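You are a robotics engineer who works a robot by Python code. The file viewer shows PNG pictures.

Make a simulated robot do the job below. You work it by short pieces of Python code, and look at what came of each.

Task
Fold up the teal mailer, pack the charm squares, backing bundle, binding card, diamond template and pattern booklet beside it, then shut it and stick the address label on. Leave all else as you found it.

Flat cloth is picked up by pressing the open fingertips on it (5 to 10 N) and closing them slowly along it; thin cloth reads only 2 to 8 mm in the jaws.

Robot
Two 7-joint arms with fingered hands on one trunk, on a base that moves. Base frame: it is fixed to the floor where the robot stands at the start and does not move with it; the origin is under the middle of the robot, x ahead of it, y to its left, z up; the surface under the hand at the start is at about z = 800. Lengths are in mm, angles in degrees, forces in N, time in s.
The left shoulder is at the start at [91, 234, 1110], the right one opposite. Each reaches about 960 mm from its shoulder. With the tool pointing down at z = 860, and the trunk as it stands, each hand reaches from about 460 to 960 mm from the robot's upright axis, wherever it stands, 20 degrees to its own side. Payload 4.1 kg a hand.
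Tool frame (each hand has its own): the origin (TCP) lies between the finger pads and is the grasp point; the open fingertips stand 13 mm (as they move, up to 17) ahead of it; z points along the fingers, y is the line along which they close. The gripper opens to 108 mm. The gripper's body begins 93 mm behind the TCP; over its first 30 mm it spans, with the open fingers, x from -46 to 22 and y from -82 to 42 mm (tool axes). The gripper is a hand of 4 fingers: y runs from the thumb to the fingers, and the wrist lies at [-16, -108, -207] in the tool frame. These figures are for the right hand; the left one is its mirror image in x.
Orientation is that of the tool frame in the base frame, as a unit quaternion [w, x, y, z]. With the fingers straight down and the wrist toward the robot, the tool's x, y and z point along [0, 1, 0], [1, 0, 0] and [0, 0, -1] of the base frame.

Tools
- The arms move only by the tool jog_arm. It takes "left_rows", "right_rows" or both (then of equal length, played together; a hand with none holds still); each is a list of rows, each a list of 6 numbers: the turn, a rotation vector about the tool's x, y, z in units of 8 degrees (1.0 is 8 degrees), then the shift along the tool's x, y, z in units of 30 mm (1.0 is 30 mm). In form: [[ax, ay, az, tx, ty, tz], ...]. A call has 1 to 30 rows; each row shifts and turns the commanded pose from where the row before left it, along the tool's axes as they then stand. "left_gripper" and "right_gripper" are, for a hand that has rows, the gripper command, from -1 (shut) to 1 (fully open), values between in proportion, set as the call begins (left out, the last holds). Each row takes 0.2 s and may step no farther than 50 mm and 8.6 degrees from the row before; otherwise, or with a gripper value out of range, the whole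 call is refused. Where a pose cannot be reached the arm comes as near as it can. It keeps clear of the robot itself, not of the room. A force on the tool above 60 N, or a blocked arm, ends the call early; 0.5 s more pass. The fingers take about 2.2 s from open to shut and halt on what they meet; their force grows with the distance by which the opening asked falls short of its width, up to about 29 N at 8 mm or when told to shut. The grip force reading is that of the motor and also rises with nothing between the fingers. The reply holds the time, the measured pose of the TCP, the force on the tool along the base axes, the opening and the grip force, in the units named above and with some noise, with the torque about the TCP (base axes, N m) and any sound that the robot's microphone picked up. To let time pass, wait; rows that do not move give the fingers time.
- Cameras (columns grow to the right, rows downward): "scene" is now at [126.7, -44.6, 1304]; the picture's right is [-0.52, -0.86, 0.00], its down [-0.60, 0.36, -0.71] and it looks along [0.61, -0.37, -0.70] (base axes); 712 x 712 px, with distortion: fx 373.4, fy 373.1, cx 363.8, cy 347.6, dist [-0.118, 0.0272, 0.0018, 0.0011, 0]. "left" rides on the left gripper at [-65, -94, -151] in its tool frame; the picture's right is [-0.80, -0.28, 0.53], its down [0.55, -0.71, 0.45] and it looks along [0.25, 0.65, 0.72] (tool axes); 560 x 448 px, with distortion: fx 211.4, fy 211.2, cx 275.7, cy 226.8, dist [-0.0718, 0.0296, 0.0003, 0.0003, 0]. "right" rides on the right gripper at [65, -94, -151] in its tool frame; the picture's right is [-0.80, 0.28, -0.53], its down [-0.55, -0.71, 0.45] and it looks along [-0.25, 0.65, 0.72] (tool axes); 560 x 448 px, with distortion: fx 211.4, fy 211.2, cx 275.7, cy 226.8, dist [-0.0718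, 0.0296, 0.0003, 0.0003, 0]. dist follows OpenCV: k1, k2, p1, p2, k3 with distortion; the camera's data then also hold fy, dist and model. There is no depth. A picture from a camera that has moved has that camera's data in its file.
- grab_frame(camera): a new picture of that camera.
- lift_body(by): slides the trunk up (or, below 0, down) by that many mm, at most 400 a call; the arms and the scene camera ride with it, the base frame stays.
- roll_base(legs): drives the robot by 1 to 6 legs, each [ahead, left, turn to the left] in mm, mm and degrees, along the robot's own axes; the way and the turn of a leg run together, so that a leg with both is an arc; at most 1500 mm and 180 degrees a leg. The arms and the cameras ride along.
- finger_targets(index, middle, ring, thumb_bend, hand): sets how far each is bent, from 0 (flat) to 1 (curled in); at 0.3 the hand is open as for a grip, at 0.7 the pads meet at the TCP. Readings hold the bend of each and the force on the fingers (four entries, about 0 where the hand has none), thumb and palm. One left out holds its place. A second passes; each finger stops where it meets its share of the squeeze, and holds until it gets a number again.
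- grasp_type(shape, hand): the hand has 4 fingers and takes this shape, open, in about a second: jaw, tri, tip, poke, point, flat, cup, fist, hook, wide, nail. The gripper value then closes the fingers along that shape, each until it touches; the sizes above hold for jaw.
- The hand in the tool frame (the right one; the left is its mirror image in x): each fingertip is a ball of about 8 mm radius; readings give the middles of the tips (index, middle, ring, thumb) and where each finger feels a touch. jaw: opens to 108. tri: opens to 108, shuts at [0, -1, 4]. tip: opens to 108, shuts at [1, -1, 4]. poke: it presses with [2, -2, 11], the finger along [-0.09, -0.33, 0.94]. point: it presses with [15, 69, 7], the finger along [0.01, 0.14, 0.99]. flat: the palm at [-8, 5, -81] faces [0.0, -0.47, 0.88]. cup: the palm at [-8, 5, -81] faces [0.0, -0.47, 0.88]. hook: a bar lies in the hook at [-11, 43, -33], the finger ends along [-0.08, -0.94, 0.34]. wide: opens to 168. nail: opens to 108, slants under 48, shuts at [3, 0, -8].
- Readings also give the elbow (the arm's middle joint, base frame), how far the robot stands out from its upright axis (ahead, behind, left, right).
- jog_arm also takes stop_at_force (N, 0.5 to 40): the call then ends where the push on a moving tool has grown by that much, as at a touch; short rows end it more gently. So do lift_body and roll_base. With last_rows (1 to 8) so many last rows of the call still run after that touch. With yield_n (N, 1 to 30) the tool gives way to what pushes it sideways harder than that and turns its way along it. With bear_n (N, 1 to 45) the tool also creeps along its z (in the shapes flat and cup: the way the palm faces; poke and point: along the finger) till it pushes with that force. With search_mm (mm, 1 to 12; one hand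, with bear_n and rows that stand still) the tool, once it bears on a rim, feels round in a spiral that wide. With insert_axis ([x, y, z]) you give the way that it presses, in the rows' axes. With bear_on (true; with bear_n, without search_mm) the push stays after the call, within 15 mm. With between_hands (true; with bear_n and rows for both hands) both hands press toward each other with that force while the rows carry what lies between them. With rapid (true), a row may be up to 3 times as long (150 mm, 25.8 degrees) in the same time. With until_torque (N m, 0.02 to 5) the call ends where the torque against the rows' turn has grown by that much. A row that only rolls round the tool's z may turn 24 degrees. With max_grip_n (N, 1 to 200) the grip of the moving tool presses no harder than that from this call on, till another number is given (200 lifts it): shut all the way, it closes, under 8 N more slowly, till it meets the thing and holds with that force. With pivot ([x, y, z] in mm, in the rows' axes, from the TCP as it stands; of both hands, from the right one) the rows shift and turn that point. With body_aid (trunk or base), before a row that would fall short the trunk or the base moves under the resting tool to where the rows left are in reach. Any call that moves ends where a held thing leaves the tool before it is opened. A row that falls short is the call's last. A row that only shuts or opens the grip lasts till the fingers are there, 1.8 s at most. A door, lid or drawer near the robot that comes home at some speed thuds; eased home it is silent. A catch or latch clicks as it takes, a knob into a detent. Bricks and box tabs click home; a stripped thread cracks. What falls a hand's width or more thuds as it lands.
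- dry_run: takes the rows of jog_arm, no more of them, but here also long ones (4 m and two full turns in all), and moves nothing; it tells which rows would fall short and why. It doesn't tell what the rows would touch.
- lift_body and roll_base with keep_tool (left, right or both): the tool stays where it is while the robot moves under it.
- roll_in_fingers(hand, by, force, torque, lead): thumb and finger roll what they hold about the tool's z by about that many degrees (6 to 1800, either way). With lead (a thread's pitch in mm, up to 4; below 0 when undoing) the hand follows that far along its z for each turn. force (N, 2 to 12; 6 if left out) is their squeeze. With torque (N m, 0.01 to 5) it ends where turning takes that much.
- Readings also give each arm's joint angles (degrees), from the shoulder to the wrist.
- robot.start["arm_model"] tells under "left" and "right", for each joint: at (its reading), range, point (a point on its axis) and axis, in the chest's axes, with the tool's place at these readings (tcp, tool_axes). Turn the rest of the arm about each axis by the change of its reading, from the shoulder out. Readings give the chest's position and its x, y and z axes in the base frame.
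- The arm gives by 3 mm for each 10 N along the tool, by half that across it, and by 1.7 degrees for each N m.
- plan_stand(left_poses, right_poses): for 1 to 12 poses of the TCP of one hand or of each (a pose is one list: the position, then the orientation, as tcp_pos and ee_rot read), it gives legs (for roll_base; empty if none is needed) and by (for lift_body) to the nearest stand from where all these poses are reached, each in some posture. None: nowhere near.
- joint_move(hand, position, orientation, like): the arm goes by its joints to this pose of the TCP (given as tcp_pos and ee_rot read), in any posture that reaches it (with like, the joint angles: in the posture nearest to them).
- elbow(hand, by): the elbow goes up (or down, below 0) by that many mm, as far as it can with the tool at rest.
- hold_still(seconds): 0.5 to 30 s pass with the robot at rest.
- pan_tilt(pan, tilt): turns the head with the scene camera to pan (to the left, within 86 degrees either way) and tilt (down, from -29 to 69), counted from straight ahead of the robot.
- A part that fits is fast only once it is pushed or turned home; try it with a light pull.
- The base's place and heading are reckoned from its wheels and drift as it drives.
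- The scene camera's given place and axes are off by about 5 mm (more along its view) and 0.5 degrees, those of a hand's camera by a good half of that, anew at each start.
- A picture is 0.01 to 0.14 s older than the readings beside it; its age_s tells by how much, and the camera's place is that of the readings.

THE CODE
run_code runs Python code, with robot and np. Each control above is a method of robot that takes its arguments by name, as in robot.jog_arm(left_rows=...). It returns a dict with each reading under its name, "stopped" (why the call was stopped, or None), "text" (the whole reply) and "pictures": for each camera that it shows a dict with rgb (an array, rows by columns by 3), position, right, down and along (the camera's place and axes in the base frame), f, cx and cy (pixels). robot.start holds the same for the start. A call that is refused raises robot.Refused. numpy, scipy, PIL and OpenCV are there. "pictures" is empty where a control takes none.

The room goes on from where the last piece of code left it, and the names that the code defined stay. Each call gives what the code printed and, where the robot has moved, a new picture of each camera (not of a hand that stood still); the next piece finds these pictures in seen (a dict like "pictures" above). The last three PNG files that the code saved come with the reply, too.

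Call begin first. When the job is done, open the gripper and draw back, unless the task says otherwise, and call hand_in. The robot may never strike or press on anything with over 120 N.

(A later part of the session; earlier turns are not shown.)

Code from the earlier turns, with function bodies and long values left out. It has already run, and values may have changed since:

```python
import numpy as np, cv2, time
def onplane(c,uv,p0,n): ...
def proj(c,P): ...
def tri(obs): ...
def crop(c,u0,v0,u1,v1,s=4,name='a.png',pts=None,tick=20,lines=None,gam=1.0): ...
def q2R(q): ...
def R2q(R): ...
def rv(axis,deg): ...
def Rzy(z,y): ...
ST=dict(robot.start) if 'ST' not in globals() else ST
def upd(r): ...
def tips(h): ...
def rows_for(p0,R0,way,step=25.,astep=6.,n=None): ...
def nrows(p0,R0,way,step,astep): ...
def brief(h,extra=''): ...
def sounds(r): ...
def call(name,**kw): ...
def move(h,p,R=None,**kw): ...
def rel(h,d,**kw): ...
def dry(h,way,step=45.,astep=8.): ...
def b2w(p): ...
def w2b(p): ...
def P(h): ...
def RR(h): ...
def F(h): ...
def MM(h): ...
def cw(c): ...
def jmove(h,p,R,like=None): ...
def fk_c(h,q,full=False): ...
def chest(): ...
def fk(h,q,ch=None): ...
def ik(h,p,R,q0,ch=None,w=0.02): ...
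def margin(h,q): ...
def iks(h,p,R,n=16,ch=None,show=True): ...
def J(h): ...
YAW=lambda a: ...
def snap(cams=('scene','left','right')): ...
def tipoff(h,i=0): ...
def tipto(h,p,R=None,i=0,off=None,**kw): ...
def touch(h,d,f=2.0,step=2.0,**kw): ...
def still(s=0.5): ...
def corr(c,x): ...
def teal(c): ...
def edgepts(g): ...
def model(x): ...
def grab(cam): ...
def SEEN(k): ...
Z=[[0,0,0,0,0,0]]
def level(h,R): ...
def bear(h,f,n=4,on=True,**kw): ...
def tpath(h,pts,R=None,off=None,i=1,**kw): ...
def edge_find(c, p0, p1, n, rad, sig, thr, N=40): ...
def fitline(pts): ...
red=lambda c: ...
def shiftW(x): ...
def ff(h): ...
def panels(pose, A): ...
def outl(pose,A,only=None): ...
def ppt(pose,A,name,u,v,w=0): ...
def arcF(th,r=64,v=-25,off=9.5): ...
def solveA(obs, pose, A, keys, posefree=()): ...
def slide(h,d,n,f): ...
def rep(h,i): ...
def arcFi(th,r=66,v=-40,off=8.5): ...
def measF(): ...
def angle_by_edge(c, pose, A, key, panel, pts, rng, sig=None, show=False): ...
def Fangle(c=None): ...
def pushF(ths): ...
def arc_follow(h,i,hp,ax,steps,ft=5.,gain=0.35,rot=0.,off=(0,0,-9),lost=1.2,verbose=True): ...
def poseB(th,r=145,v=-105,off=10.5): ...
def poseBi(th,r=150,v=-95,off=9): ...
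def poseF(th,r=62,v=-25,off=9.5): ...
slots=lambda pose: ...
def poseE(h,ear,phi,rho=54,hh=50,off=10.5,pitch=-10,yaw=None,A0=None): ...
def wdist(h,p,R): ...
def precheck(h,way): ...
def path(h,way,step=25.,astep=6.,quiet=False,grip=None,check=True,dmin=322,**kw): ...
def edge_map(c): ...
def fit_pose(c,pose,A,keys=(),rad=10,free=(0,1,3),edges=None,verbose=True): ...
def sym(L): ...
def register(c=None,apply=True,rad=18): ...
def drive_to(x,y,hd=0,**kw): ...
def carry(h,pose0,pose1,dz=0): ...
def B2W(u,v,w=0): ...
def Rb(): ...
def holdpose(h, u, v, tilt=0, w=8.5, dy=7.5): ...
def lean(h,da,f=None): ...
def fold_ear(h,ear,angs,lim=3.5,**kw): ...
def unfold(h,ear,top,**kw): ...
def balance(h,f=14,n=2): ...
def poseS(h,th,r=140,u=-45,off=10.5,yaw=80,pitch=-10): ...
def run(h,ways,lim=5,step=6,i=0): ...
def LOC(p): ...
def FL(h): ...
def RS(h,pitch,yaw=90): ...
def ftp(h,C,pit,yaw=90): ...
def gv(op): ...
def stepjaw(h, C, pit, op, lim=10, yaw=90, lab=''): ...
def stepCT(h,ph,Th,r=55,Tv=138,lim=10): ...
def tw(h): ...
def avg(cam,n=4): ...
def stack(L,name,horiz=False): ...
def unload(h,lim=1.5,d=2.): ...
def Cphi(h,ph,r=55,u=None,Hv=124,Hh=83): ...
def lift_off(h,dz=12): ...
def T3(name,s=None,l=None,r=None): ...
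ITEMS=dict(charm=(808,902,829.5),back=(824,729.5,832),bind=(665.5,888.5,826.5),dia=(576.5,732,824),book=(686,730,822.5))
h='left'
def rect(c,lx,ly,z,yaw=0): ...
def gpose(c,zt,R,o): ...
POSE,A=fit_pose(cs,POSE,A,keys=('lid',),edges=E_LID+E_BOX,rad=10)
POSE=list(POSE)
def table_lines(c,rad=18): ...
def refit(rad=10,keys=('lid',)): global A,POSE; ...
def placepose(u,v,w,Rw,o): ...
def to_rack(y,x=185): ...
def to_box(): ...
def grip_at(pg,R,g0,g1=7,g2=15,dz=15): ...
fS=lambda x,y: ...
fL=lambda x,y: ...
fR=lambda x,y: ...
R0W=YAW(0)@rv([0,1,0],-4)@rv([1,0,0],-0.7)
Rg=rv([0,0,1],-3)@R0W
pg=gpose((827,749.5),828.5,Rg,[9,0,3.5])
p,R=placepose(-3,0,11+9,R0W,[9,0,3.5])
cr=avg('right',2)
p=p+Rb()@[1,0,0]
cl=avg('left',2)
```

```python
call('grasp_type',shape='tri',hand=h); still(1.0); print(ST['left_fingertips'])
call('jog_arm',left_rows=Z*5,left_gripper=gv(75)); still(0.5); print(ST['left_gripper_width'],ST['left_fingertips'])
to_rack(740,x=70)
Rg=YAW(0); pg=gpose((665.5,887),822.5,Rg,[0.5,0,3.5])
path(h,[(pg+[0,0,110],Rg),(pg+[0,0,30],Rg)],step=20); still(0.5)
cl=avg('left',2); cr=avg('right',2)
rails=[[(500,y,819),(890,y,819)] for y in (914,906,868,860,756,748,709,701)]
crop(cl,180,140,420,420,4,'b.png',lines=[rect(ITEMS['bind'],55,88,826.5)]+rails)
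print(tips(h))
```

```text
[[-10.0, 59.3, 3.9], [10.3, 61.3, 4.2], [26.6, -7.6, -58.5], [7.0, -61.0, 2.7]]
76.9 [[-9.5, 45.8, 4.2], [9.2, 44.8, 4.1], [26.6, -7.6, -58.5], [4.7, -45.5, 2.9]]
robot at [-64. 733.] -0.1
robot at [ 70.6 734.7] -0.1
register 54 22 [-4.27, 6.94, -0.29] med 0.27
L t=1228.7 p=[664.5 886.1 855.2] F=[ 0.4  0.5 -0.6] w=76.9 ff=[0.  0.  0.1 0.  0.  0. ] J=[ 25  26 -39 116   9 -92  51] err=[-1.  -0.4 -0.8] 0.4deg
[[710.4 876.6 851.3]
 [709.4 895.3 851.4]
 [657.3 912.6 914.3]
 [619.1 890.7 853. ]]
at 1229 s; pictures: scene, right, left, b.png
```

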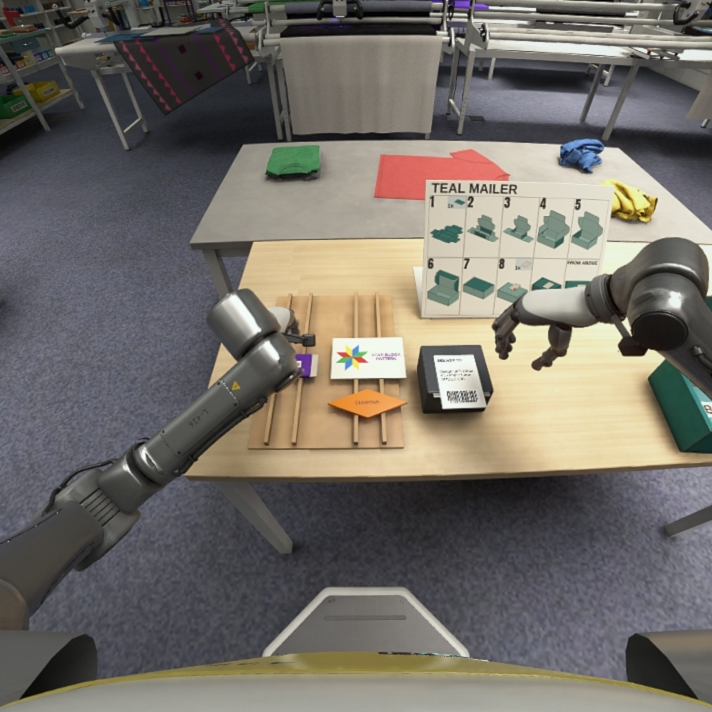

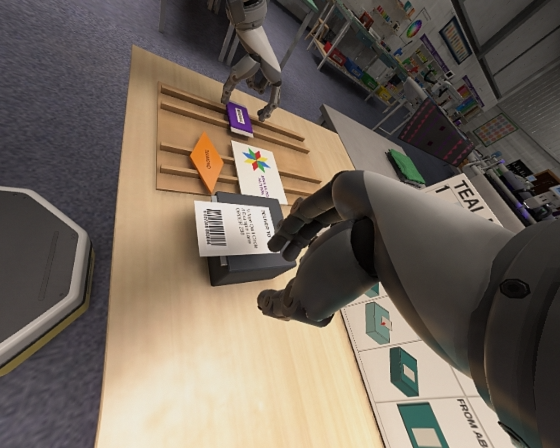

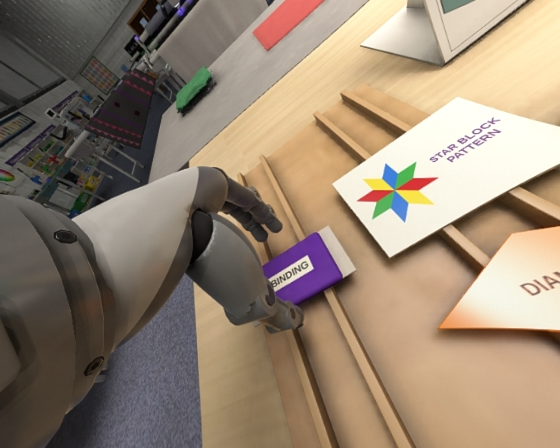

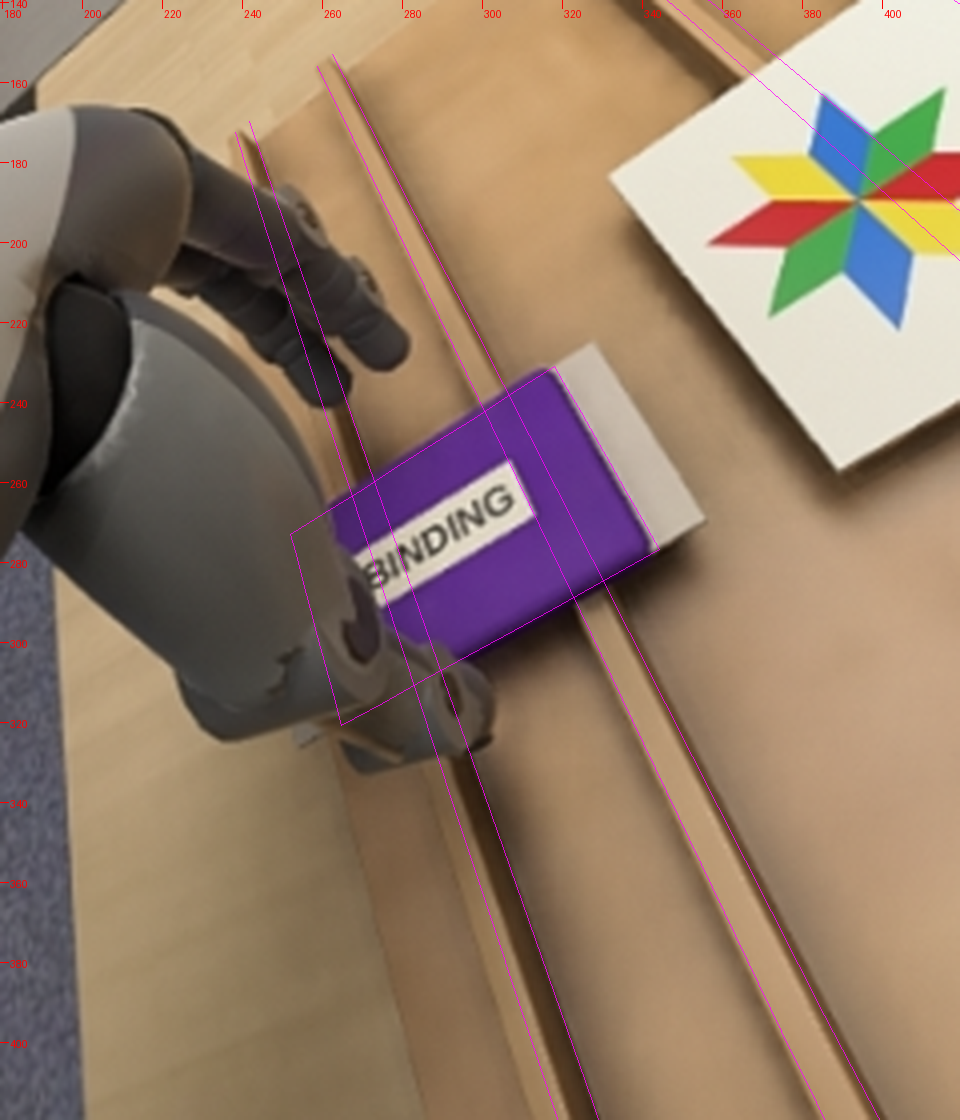

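```python
pg=gpose((666,890),822.5,Rg,[0,0,3.7])
grip_at(pg,Rg,gv(70),5,10)
cl=avg('left',2); crop(cl,200,160,400,360,5,'b.png'); cr=avg('right',2); crop(cr,200,60,300,160,9,'c.png')
```

```text
L t=1230.9 p=[666.2 890.  826.2] F=[ 0.5  0.5 -0.2] w=72.1 ff=[0.1 0.1 0.  0.1 0.  0. ] J=[ 23  26 -40 113   7 -87  52] err=[ 0.2 -0.  -0. ] 0.2deg
[[708.9 880.2 822.3]
 [708.2 899.9 822.1]
 [658.1 916.4 885.5]
 [623.2 895.2 823.2]]
L t=1234.3 p=[666.2 889.8 826. ] F=[ 0.1 -0.4 -0.5] w=52.7 ff=[2.  2.7 0.  0.  4.7 0. ] J=[ 23  26 -40 113   7 -87  52] 
[[697.9 880.5 822.2]
 [698.9 898.4 822.6]
 [659.4 916.8 895.4]
 [628.3 894.1 822.3]] [[-9.5, 26.7, 4.8], [9.3, 26.9, 4.0], None, [4.4, -31.1, 3.0]]
L t=1236.1 p=[666.2 889.8 826. ] F=[0.  0.5 0. ] w=51.3 ff=[ 4.6  5.6  0.1  0.1 10.3  0. ] J=[ 23  26 -40 113   7 -87  52] 
L t=1238.3 p=[667.2 889.9 840.8] F=[ 0.5  0.6 -0.1] w=51.3 ff=[ 4.7  5.5  0.   0.  10.3  0.1] J=[ 24  26 -39 115   8 -89  51] err=[ 1.   0.1 -0.2] 0.0deg
L t=1239.3 p=[667.2 889.9 840.8] F=[ 0.6 -0.1  0.4] w=51.1 ff=[ 4.7  5.7  0.   0.1 10.3  0. ] J=[ 24  26 -39 115   8 -89  51] 
[-0.26, -0.08, -0.48] [[-9.3, 25.2, 3.7], [9.2, 24.5, 3.7], None, [4.4, -32.4, 2.8]]
at 1239 s; pictures: scene, left, b.png, c.png
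```

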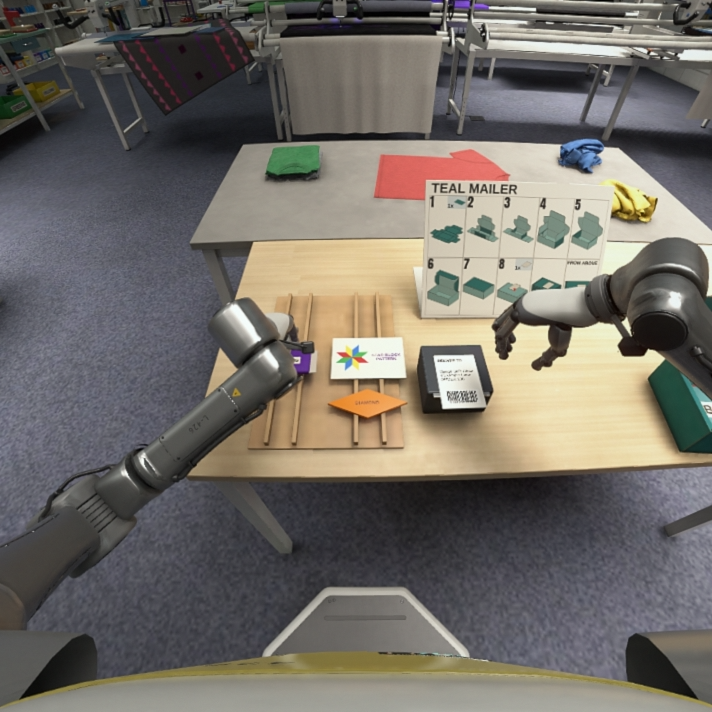

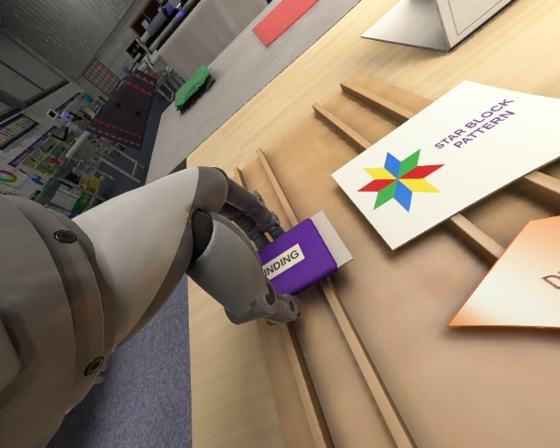

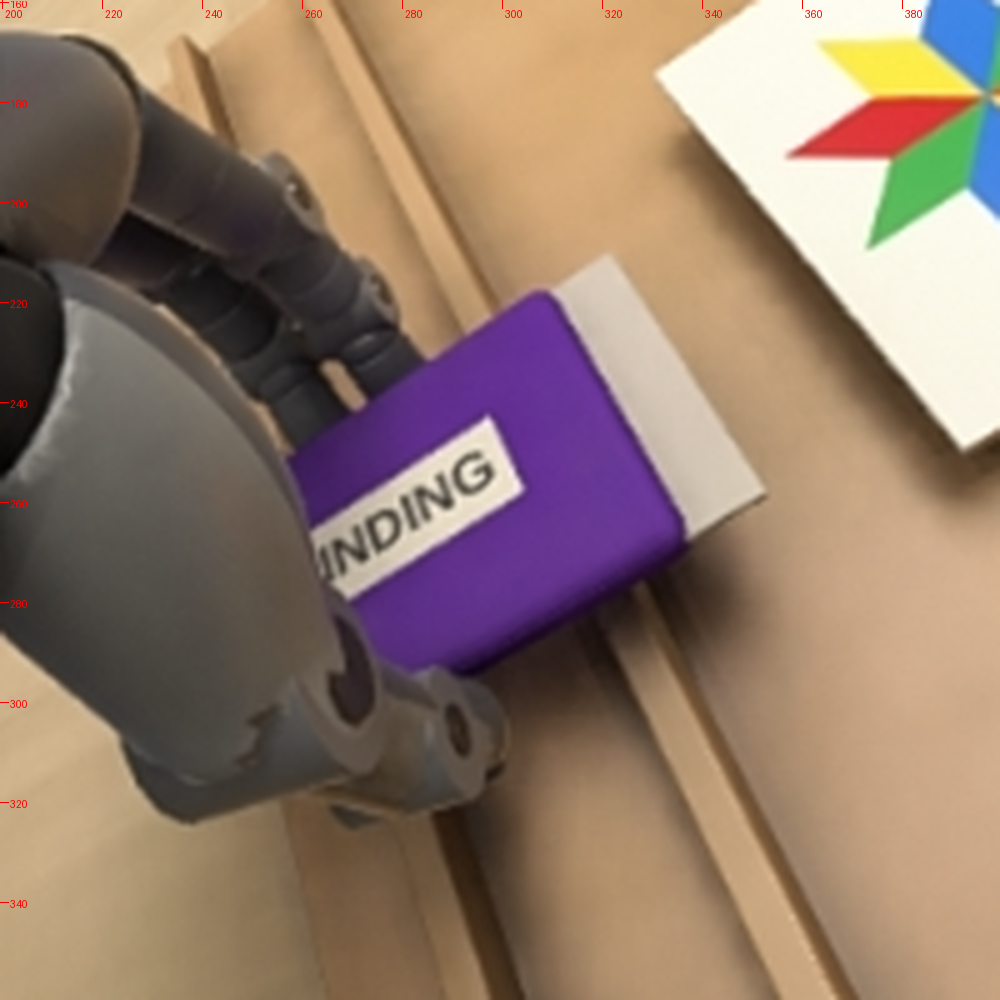

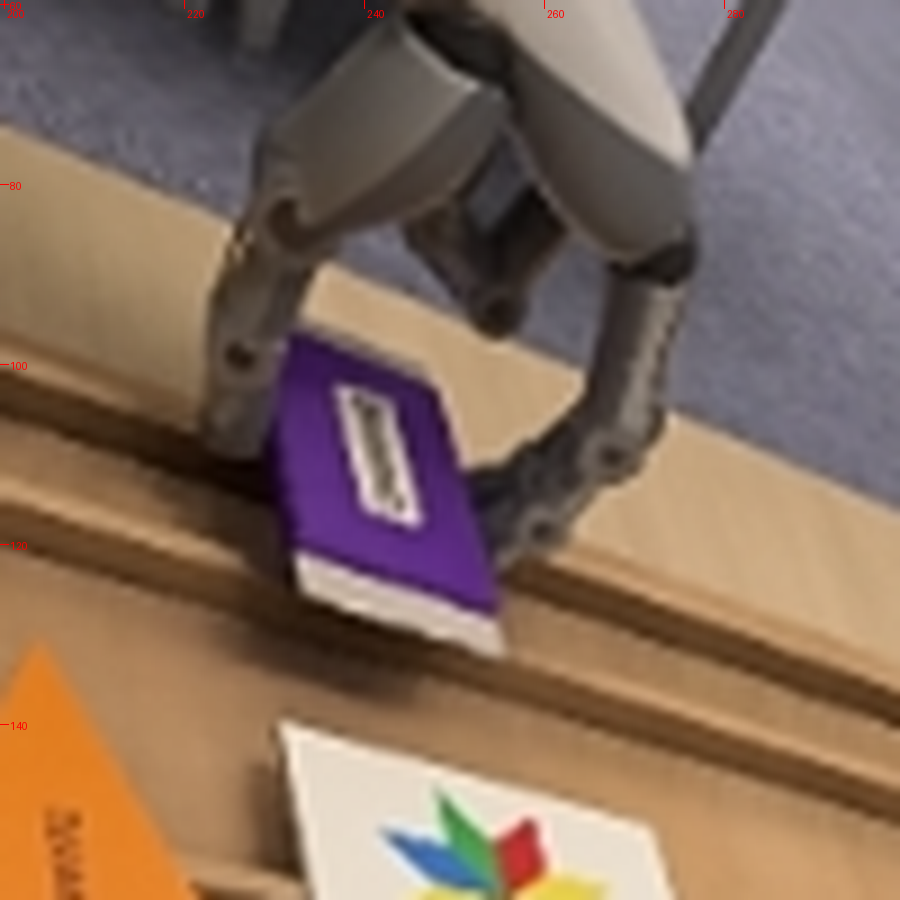

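```python
rel(h,[0,0,35],step=10); rel(h,[-25,0,65],step=15); print(tw(h))
cs=to_box(); brief(h); print(tw(h))
p,R=placepose(-2,0,37,YAW(0),[0,-3.7,3.7])
path(h,[(np.r_[p[:2],P(h)[2]],R),(p+[0,0,12],R)],step=10,astep=3,stop_at_force=3); print(LOC(tips(h)))
touch(h,[0,0,-18],f=2.5,step=1.2); print(LOC(tips(h)))
call('jog_arm',left_rows=Z*5,left_gripper=gv(72)); still(0.5); brief(h)
path(h,[(P(h)+[0,0,22],R)],step=5,check=False,stop_at_force=4)
path(h,[(p+[0,0,90],R),(p+[-30,40,105],YAW(-10))],step=18)
cs=refit(); cl=avg('left',2); crop(cl,200,140,460,380,4,'b.png')
```

```text
L t=1240.6 p=[665.9 889.5 875.4] F=[-0.1  0.2  0.4] w=51.1 ff=[ 4.5  5.7  0.   0.  10.1  0.1] J=[ 26  26 -38 118  10 -94  51] err=[-1.3 -0.4 -0.4] 0.0deg
L t=1242.1 p=[642.  890.3 940.4] F=[0.1 0.6 0.8] w=51.2 ff=[ 4.4  5.7  0.   0.  10.1  0. ] J=[  30   27  -35  127   14 -106   52] err=[1.2 0.8 0. ] 0.0deg
[[-10.6, 24.6, 3.3], [9.2, 24.9, 4.2], None, [4.5, -32.0, 2.8]]
robot at [-69.3 749.1] -0.5
robot at [ -65.1 -101.4] 0.0
register 43 34 [-3.65, -16.66, -0.56] med 0.35
fit [539.4   5.  802.   -6. ] {'lid': -1.4} 60 / 98 med 0.14
L t=1248.5 p=[504.6  31.7 940.5] F=[ 0.6 -0.1  0.2] w=51.1 ff=[ 4.3  6.4  0.1  0.  10.6  0. ] J=[  30   27  -35  127   14 -106   52] 
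[[-9.7, 24.8, 4.0], [8.9, 25.1, 2.7], None, [4.4, -31.9, 2.6]]
L t=1254.9 p=[540.6   5.9 855.8] F=[-0.3 -0.6 -0.2] w=50.5 ff=[ 4.8  6.   0.   0.1 10.8  0. ] J=[ 27  25 -40 114  11 -89  47] err=[-0.5  1.   1.1] 0.2deg
[[ 32.   -8.9  49.4]
 [ 32.8  10.6  49. ]
 [ -4.5  28.1 124.4]
 [-37.3   5.1  50.8]]
   STOP: stopped in row 13 (left hand): the force on the tool changed by as much as was asked; the commanded pose now lies on the row's line, as far along as the tool got
L t=1258.1 p=[542.2   5.3 842.6] F=[0.3 0.6 1.2] w=51.1 ff=[ 5.2  5.8  0.   0.1 10.5  0. ] J=[ 26  24 -40 112  10 -87  47] err=[ 1.5 -0.6  4.8] 0.0deg
[[ 33.6  -8.6  36. ]
 [ 34.4  10.2  35.8]
 [ -2.9  27.9 111.1]
 [-35.7   4.6  37.5]]
L t=1260.7 p=[542.6   7.  843.2] F=[-0.6 -0.4  0.3] w=73.1 ff=[0.  0.  0.  0.1 0.  0. ] J=[ 26  24 -40 112  10 -87  47] 
L t=1262.1 p=[541.3   5.2 864.6] F=[-1.1  0.2  0.1] w=73.1 ff=[0.  0.  0.  0.1 0.1 0. ] J=[ 28  24 -39 114  12 -90  47] err=[-1.3 -1.9 -0.6] 0.2deg
L t=1264.0 p=[513.3  45.1 948.1] F=[ 0.8  0.1 -0.9] w=73.1 ff=[0.  0.  0.  0.1 0.1 0. ] J=[  29   29  -31  128   21 -101   42] err=[2.2 0.2 0.4] 0.3deg
fit [539.4   5.3 802.   -6. ] {'lid': -1.4} 64 / 98 med 0.14
at 1264 s; pictures: scene, right, left, b.png
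```

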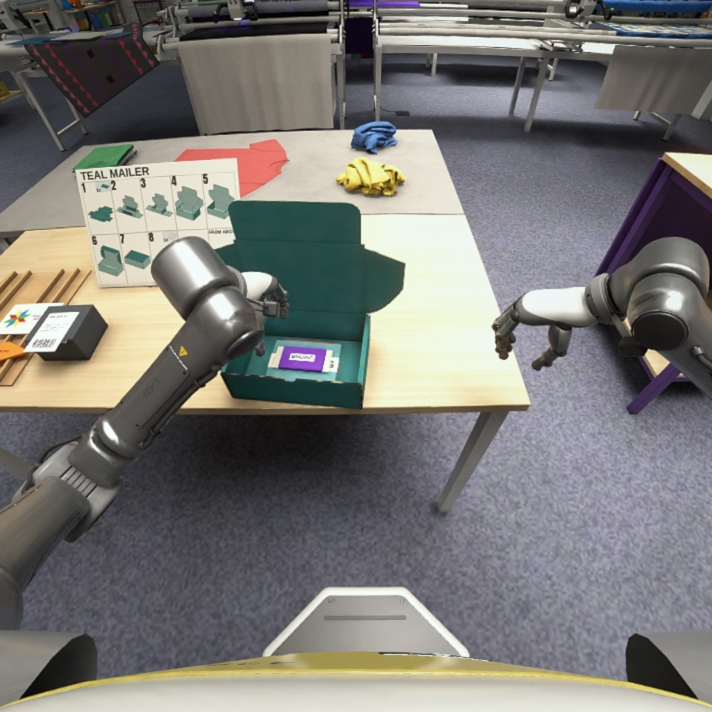

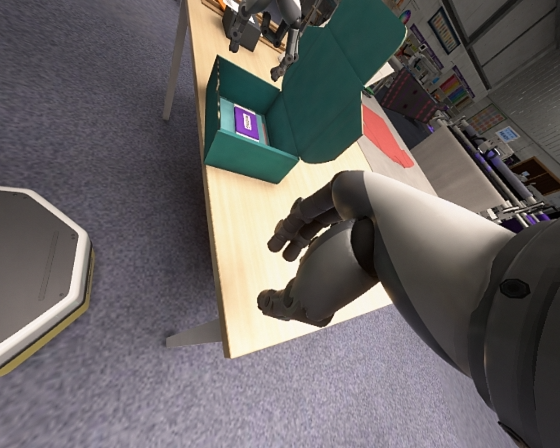

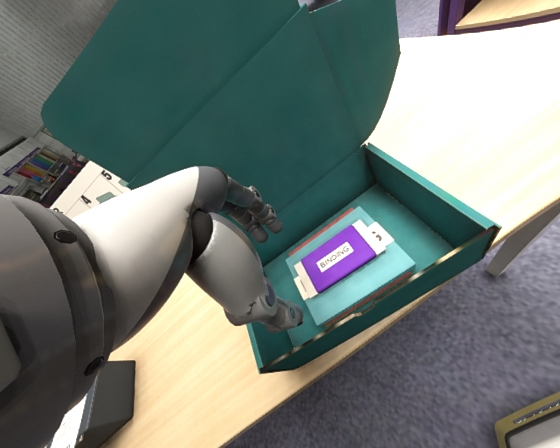

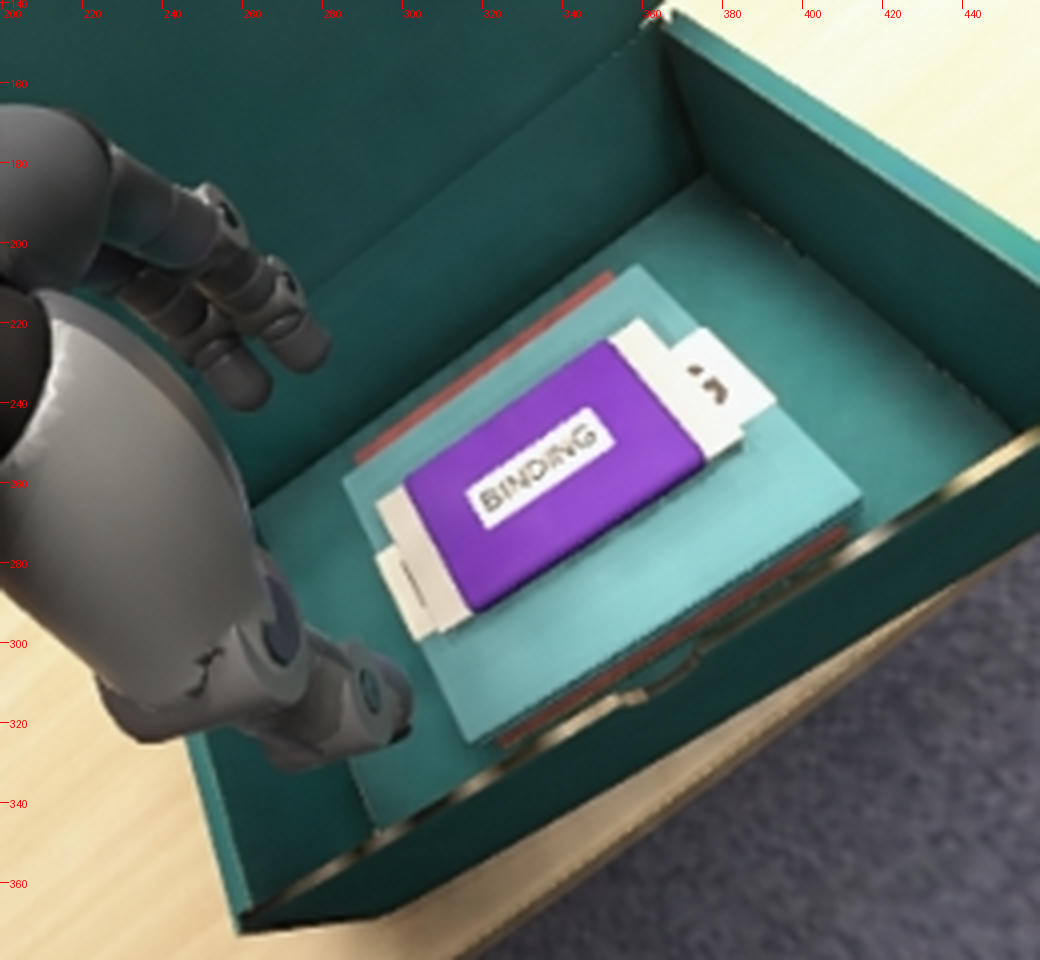

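```python
to_rack(590,x=-10)
Rg=YAW(-3); pg=gpose((576.5,732),821.7,Rg,[0,0,3.7])
path(h,[(pg+[0,0,110],Rg),(pg+[0,0,30],Rg)],step=20,grip=gv(80)); still(0.5)
cl=avg('left',3); cr=avg('right',3)
rails=[[(500,y,819),(890,y,819)] for y in (758,750,707,699)]
dia=np.array([(576.7,807.1,824),(545.5,731.9,824),(576.1,657.1,824),(607.4,731.9,824),(576.7,807.1,824)])
crop(cl,200,170,400,370,5,'b.png',lines=[dia]+rails,tick=10)
u=proj(cr,dia.mean(0)).astype(int); crop(cr,u[0]-45,u[1]-45,u[0]+45,u[1]+45,10,'c.png',lines=[dia],tick=10)
print(tips(h))
```

```text
robot at [-76.7 584.1] -0.0
robot at [ -8.1 590.5] -0.1
register 52 14 [-0.75, 0.3, -0.32] med 0.20
L t=1271.6 p=[576.5 731.2 852.7] F=[-0.2 -0.7 -0.1] w=80.9 ff=[0.1 0.  0.1 0.  0.  0. ] J=[ 23  25 -39 119   8 -92  48] err=[-0.  -0.8 -2.7] 0.4deg
[[623.4 719.9 848.7]
 [625.3 737.6 849.4]
 [570.2 758.  913.2]
 [529.7 738.5 850.5]]
at 1272 s; pictures: scene, right, left, b.png, c.png
```

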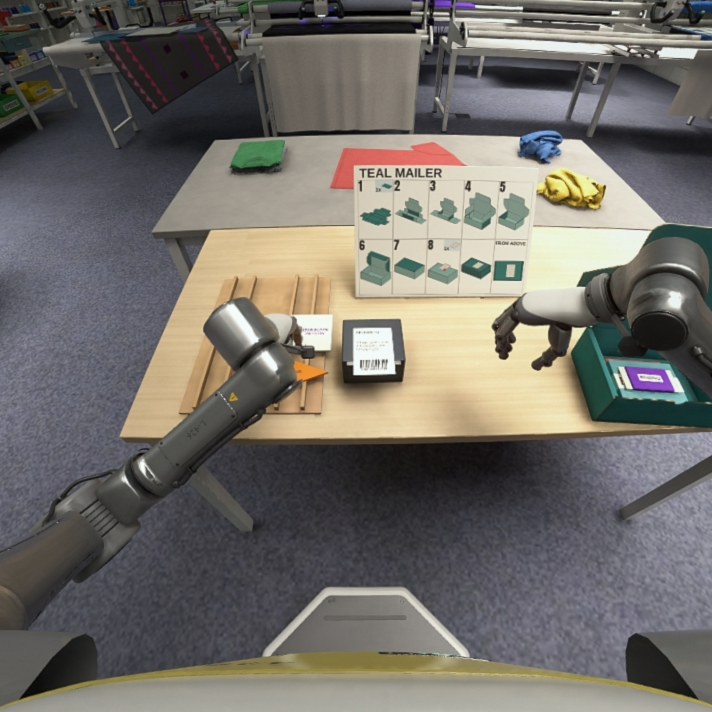

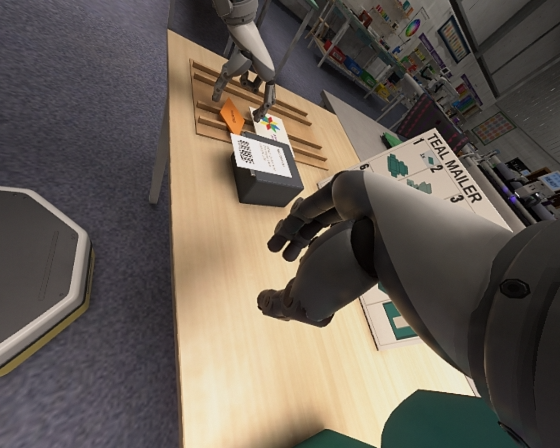

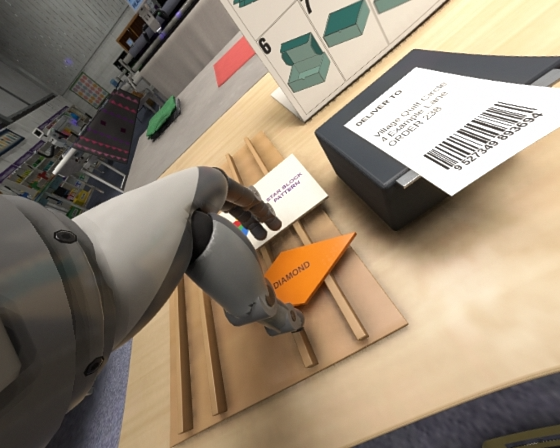

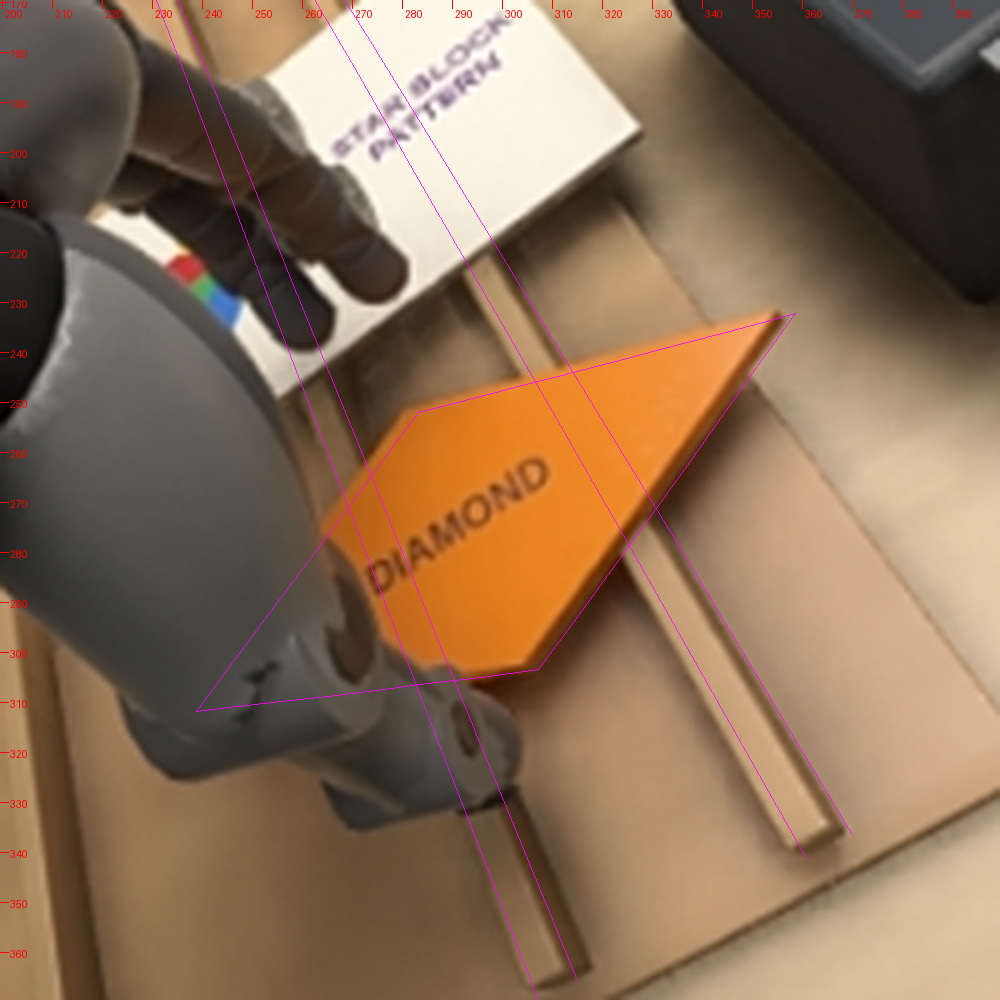

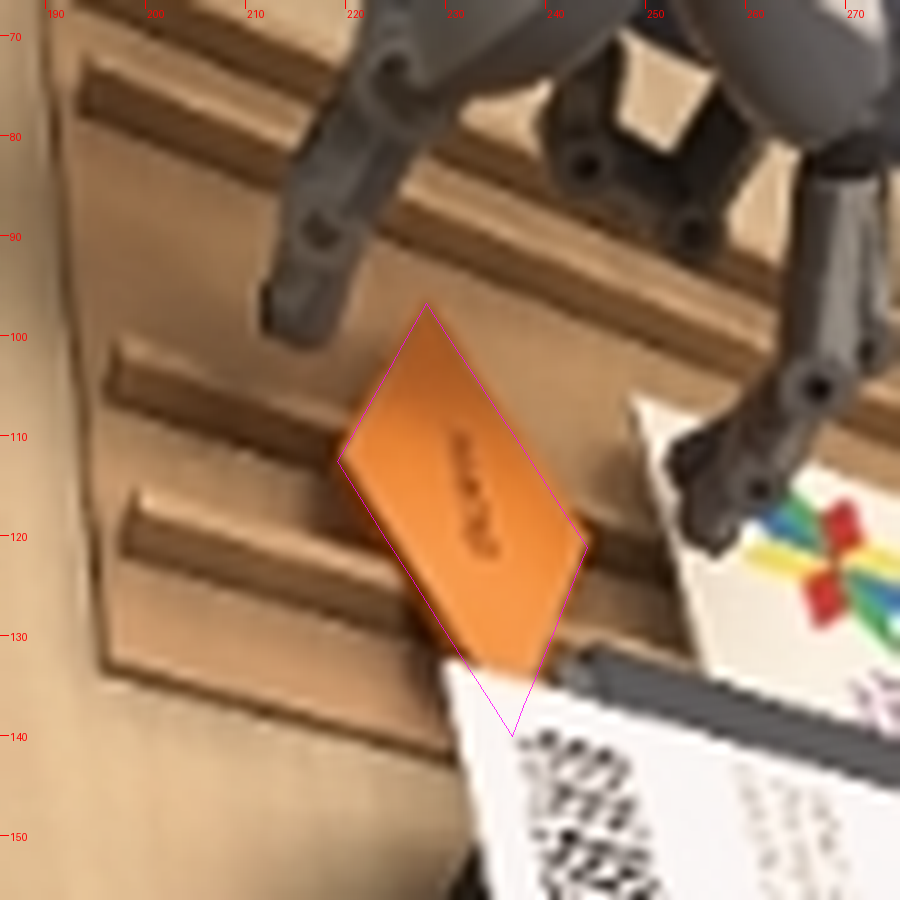

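```python
Rg=YAW(-2); pg=gpose((577.5,733.5),821.5,Rg,[0,0,3.7])
grip_at(pg,Rg,gv(70),4,7,dz=12)
cl=avg('left',2); crop(cl,200,160,400,360,5,'b.png'); cr=avg('right',2); crop(cr,190,60,280,150,10,'c.png')
```

```text
L t=1273.7 p=[578.4 733.7 827.1] F=[-0.4 -0.2 -0.7] w=71.3 ff=[0.  0.  0.  0.1 0.  0. ] J=[ 21  25 -39 116   6 -87  49] err=[0.9 0.2 1.9] 0.6deg
[[621.  723.  823.1]
 [621.7 741.5 823.7]
 [571.2 760.8 886.9]
 [535.6 740.5 823.7]]
L t=1277.1 p=[578.3 733.6 827. ] F=[-0.  -1.   0.4] w=52.9 ff=[1.7 1.9 0.  0.  3.6 0. ] J=[ 21  25 -39 116   6 -87  49] 
[[610.9 721.8 823.4]
 [611.3 742.2 823.2]
 [572.8 761.5 893.5]
 [541.6 739.2 823.9]] [[-7.8, 27.5, 4.2], [7.3, 26.5, 4.2], None, [0.9, -31.6, 3.1]]
L t=1278.8 p=[578.3 733.6 827.1] F=[ 0.  -0.1  0.2] w=51.5 ff=[3.6 3.4 0.  0.  6.5 0. ] J=[ 21  25 -39 116   6 -87  49] 
L t=1280.1 p=[577.7 733.3 838.5] F=[0.5 0.1 0.5] w=50.9 ff=[3.6 3.4 0.1 0.1 6.5 0. ] J=[ 22  26 -39 117   7 -89  49] err=[-0.6 -0.3 -0.6] 0.0deg
L t=1281.1 p=[577.6 733.3 838.3] F=[-0.4 -0.2  0.2] w=50.9 ff=[3.6 3.4 0.  0.  6.5 0. ] J=[ 22  26 -39 117   7 -89  49] 
[0.07, 0.07, -0.38] [[-8.5, 26.7, 5.2], [7.0, 27.0, 3.9], None, [2.8, -29.9, 2.7]]
at 1281 s; pictures: scene, left, b.png, c.png
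```

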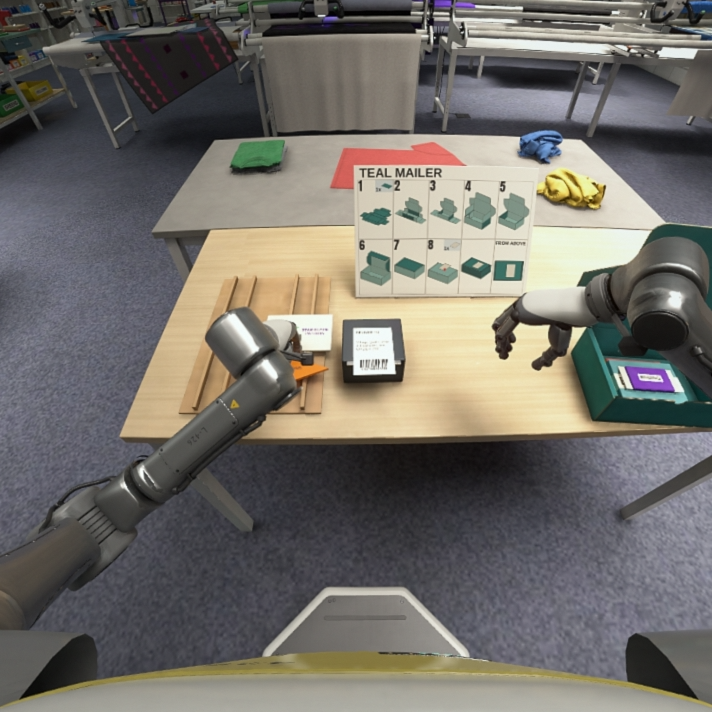

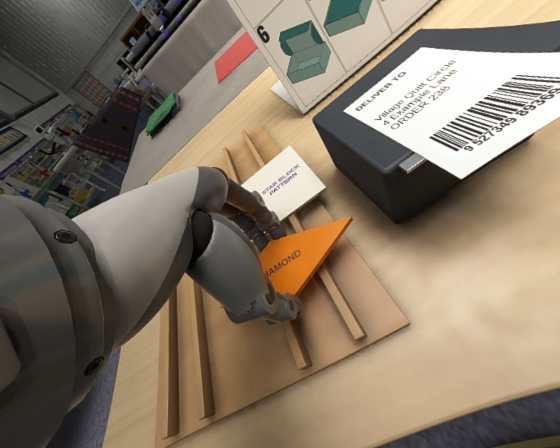

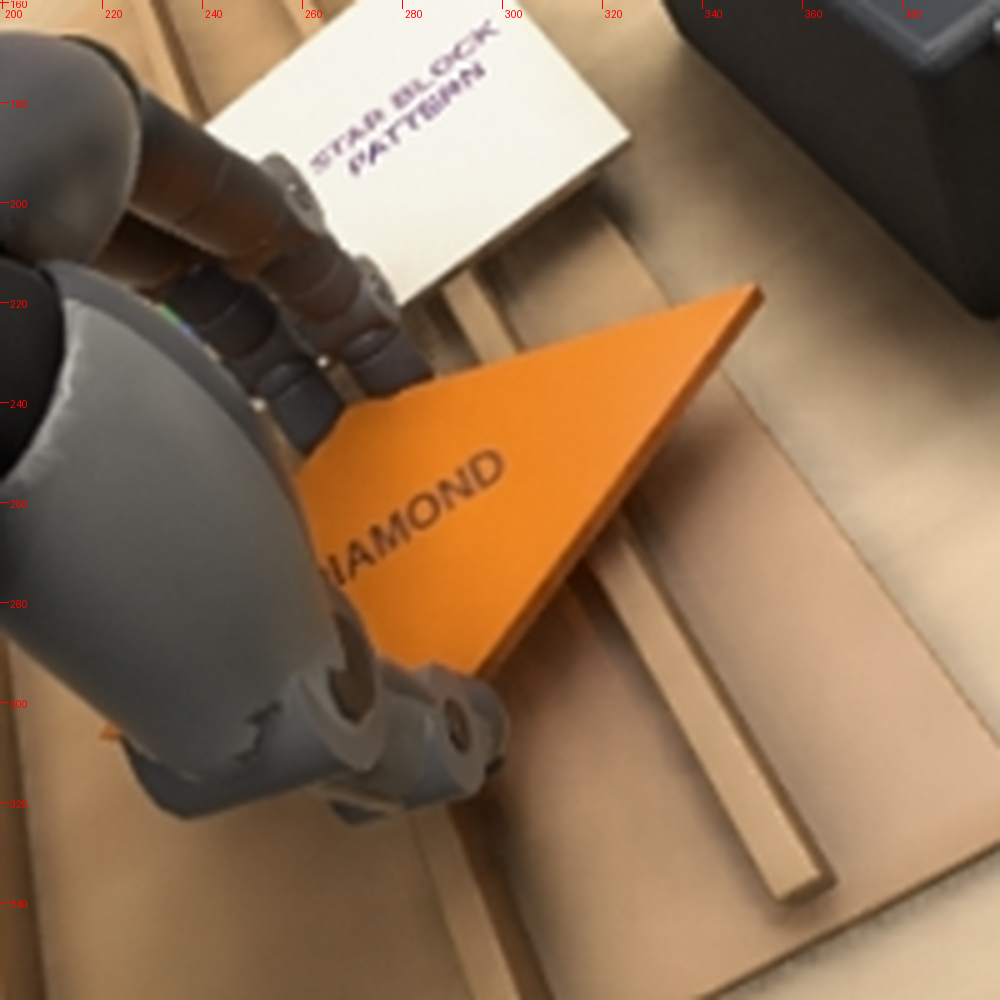

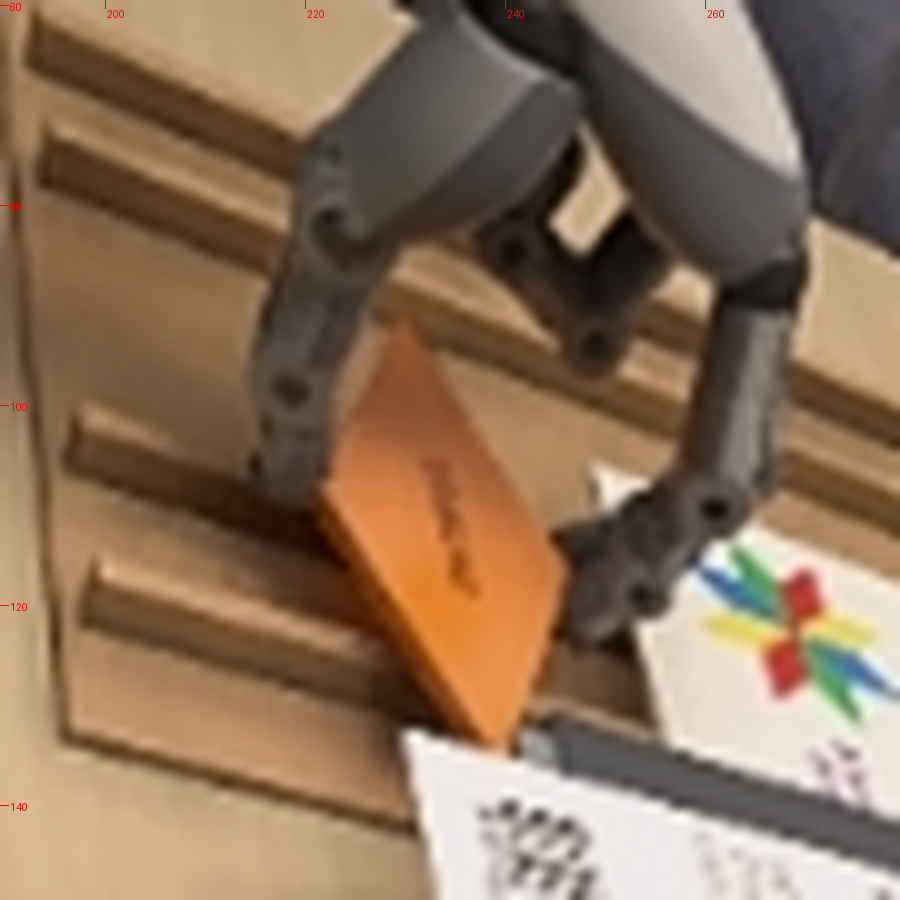

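```python
rel(h,[0,0,35],step=10); rel(h,[-10,0,65],step=15); print(tw(h))
cs=to_box(); brief(h); print(tw(h))
assert ff(h)[4]>2
p,R=placepose(-1,0,39.5,YAW(-3),[0,-1,3.7])
path(h,[(np.r_[p[:2],P(h)[2]],R),(p+[0,0,12],R)],step=10,astep=3,stop_at_force=3); print(LOC(tips(h)))
touch(h,[0,0,-18],f=2.0,step=1.2); print(LOC(tips(h)))
call('jog_arm',left_rows=Z*5,left_gripper=gv(74)); still(0.5); brief(h)
path(h,[(P(h)+[0,0,22],R)],step=5,check=False,stop_at_force=4)
path(h,[(p+[0,0,90],R),(p+[-30,40,105],YAW(-10))],step=18)
cs=refit(); cl=avg('left',2); crop(cl,200,140,460,380,4,'b.png')
```

```text
L t=1282.4 p=[578.4 735.3 874.7] F=[-0.1 -0.1 -1. ] w=51.5 ff=[4.1 3.2 0.  0.  6.6 0.1] J=[ 24  26 -37 121   9 -94  48] err=[0.8 2.  1.4] 0.0deg
L t=1284.6 p=[568.1 735.3 937.2] F=[1.  0.1 0. ] w=51.0 ff=[4.  3.2 0.  0.  6.7 0.1] J=[  29   26  -34  128   14 -105   49] err=[-0.2 -0.  -2.5] 0.0deg
[[-7.4, 27.1, 3.8], [6.7, 28.0, 3.7], None, [2.1, -31.0, 3.3]]
robot at [-69. 595.] -0.2
robot at [-71.4 -98.2] -0.0
register 42 34 [-0.72, -10.86, -0.36] med 0.35
fit [539.4   4.9 802.   -6.1] {'lid': -1.4} 63 / 98 med 0.12
L t=1290.8 p=[501.3  36.3 938.7] F=[ 0.1 -0.5  0.3] w=51.7 ff=[3.8 2.9 0.  0.  6.6 0. ] J=[  29   26  -34  128   14 -105   49] 
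[[-8.3, 26.1, 3.7], [6.4, 27.2, 4.7], None, [1.5, -31.0, 2.7]]
L t=1296.8 p=[539.2   5.7 854.7] F=[ 0.4  0.  -0.4] w=51.7 ff=[4.2 3.  0.1 0.  6.8 0. ] J=[ 27  24 -39 113  12 -88  44] err=[-0.2  0.9 -2.5] 0.1deg
[[ 31.  -10.8  48.6]
 [ 32.3   9.   48. ]
 [ -3.9  28.7 122.9]
 [-37.4   7.5  50.1]]
   STOP: stopped in row 10 (left hand): the force on the tool changed by as much as was asked; the commanded pose now lies on the row's line, as far along as the tool got
L t=1299.3 p=[539.1   5.3 847.5] F=[0.2 0.3 0.8] w=51.7 ff=[4.5 3.4 0.  0.1 6.6 0. ] J=[ 27  24 -39 113  11 -87  44] err=[-0.1 -0.4 10.8] 0.0deg
[[ 31.  -11.2  41.5]
 [ 32.3   8.5  40.8]
 [ -4.1  28.3 115.7]
 [-35.9   5.2  43.1]]
L t=1302.0 p=[539.3   4.  847.8] F=[-0.1  0.2  0.5] w=73.4 ff=[0.  0.1 0.1 0.  0.  0. ] J=[ 27  23 -39 112  11 -87  44] 
L t=1303.5 p=[538.9   3.7 869.2] F=[-0.4 -0.8  0.4] w=73.4 ff=[0.  0.  0.  0.1 0.1 0. ] J=[ 28  24 -38 115  13 -90  44] err=[-0.4 -0.3 -0.6] 0.1deg
L t=1305.4 p=[509.5  46.1 950.9] F=[0.5 0.7 0.8] w=73.4 ff=[0.  0.1 0.  0.  0.  0. ] J=[  29   28  -30  128   21 -102   41] err=[0.1 1.2 0.7] 0.5deg
fit [539.6   5.  802.   -6.1] {'lid': -1.4} 64 / 98 med 0.14
at 1305 s; pictures: scene, right, left, b.png
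```

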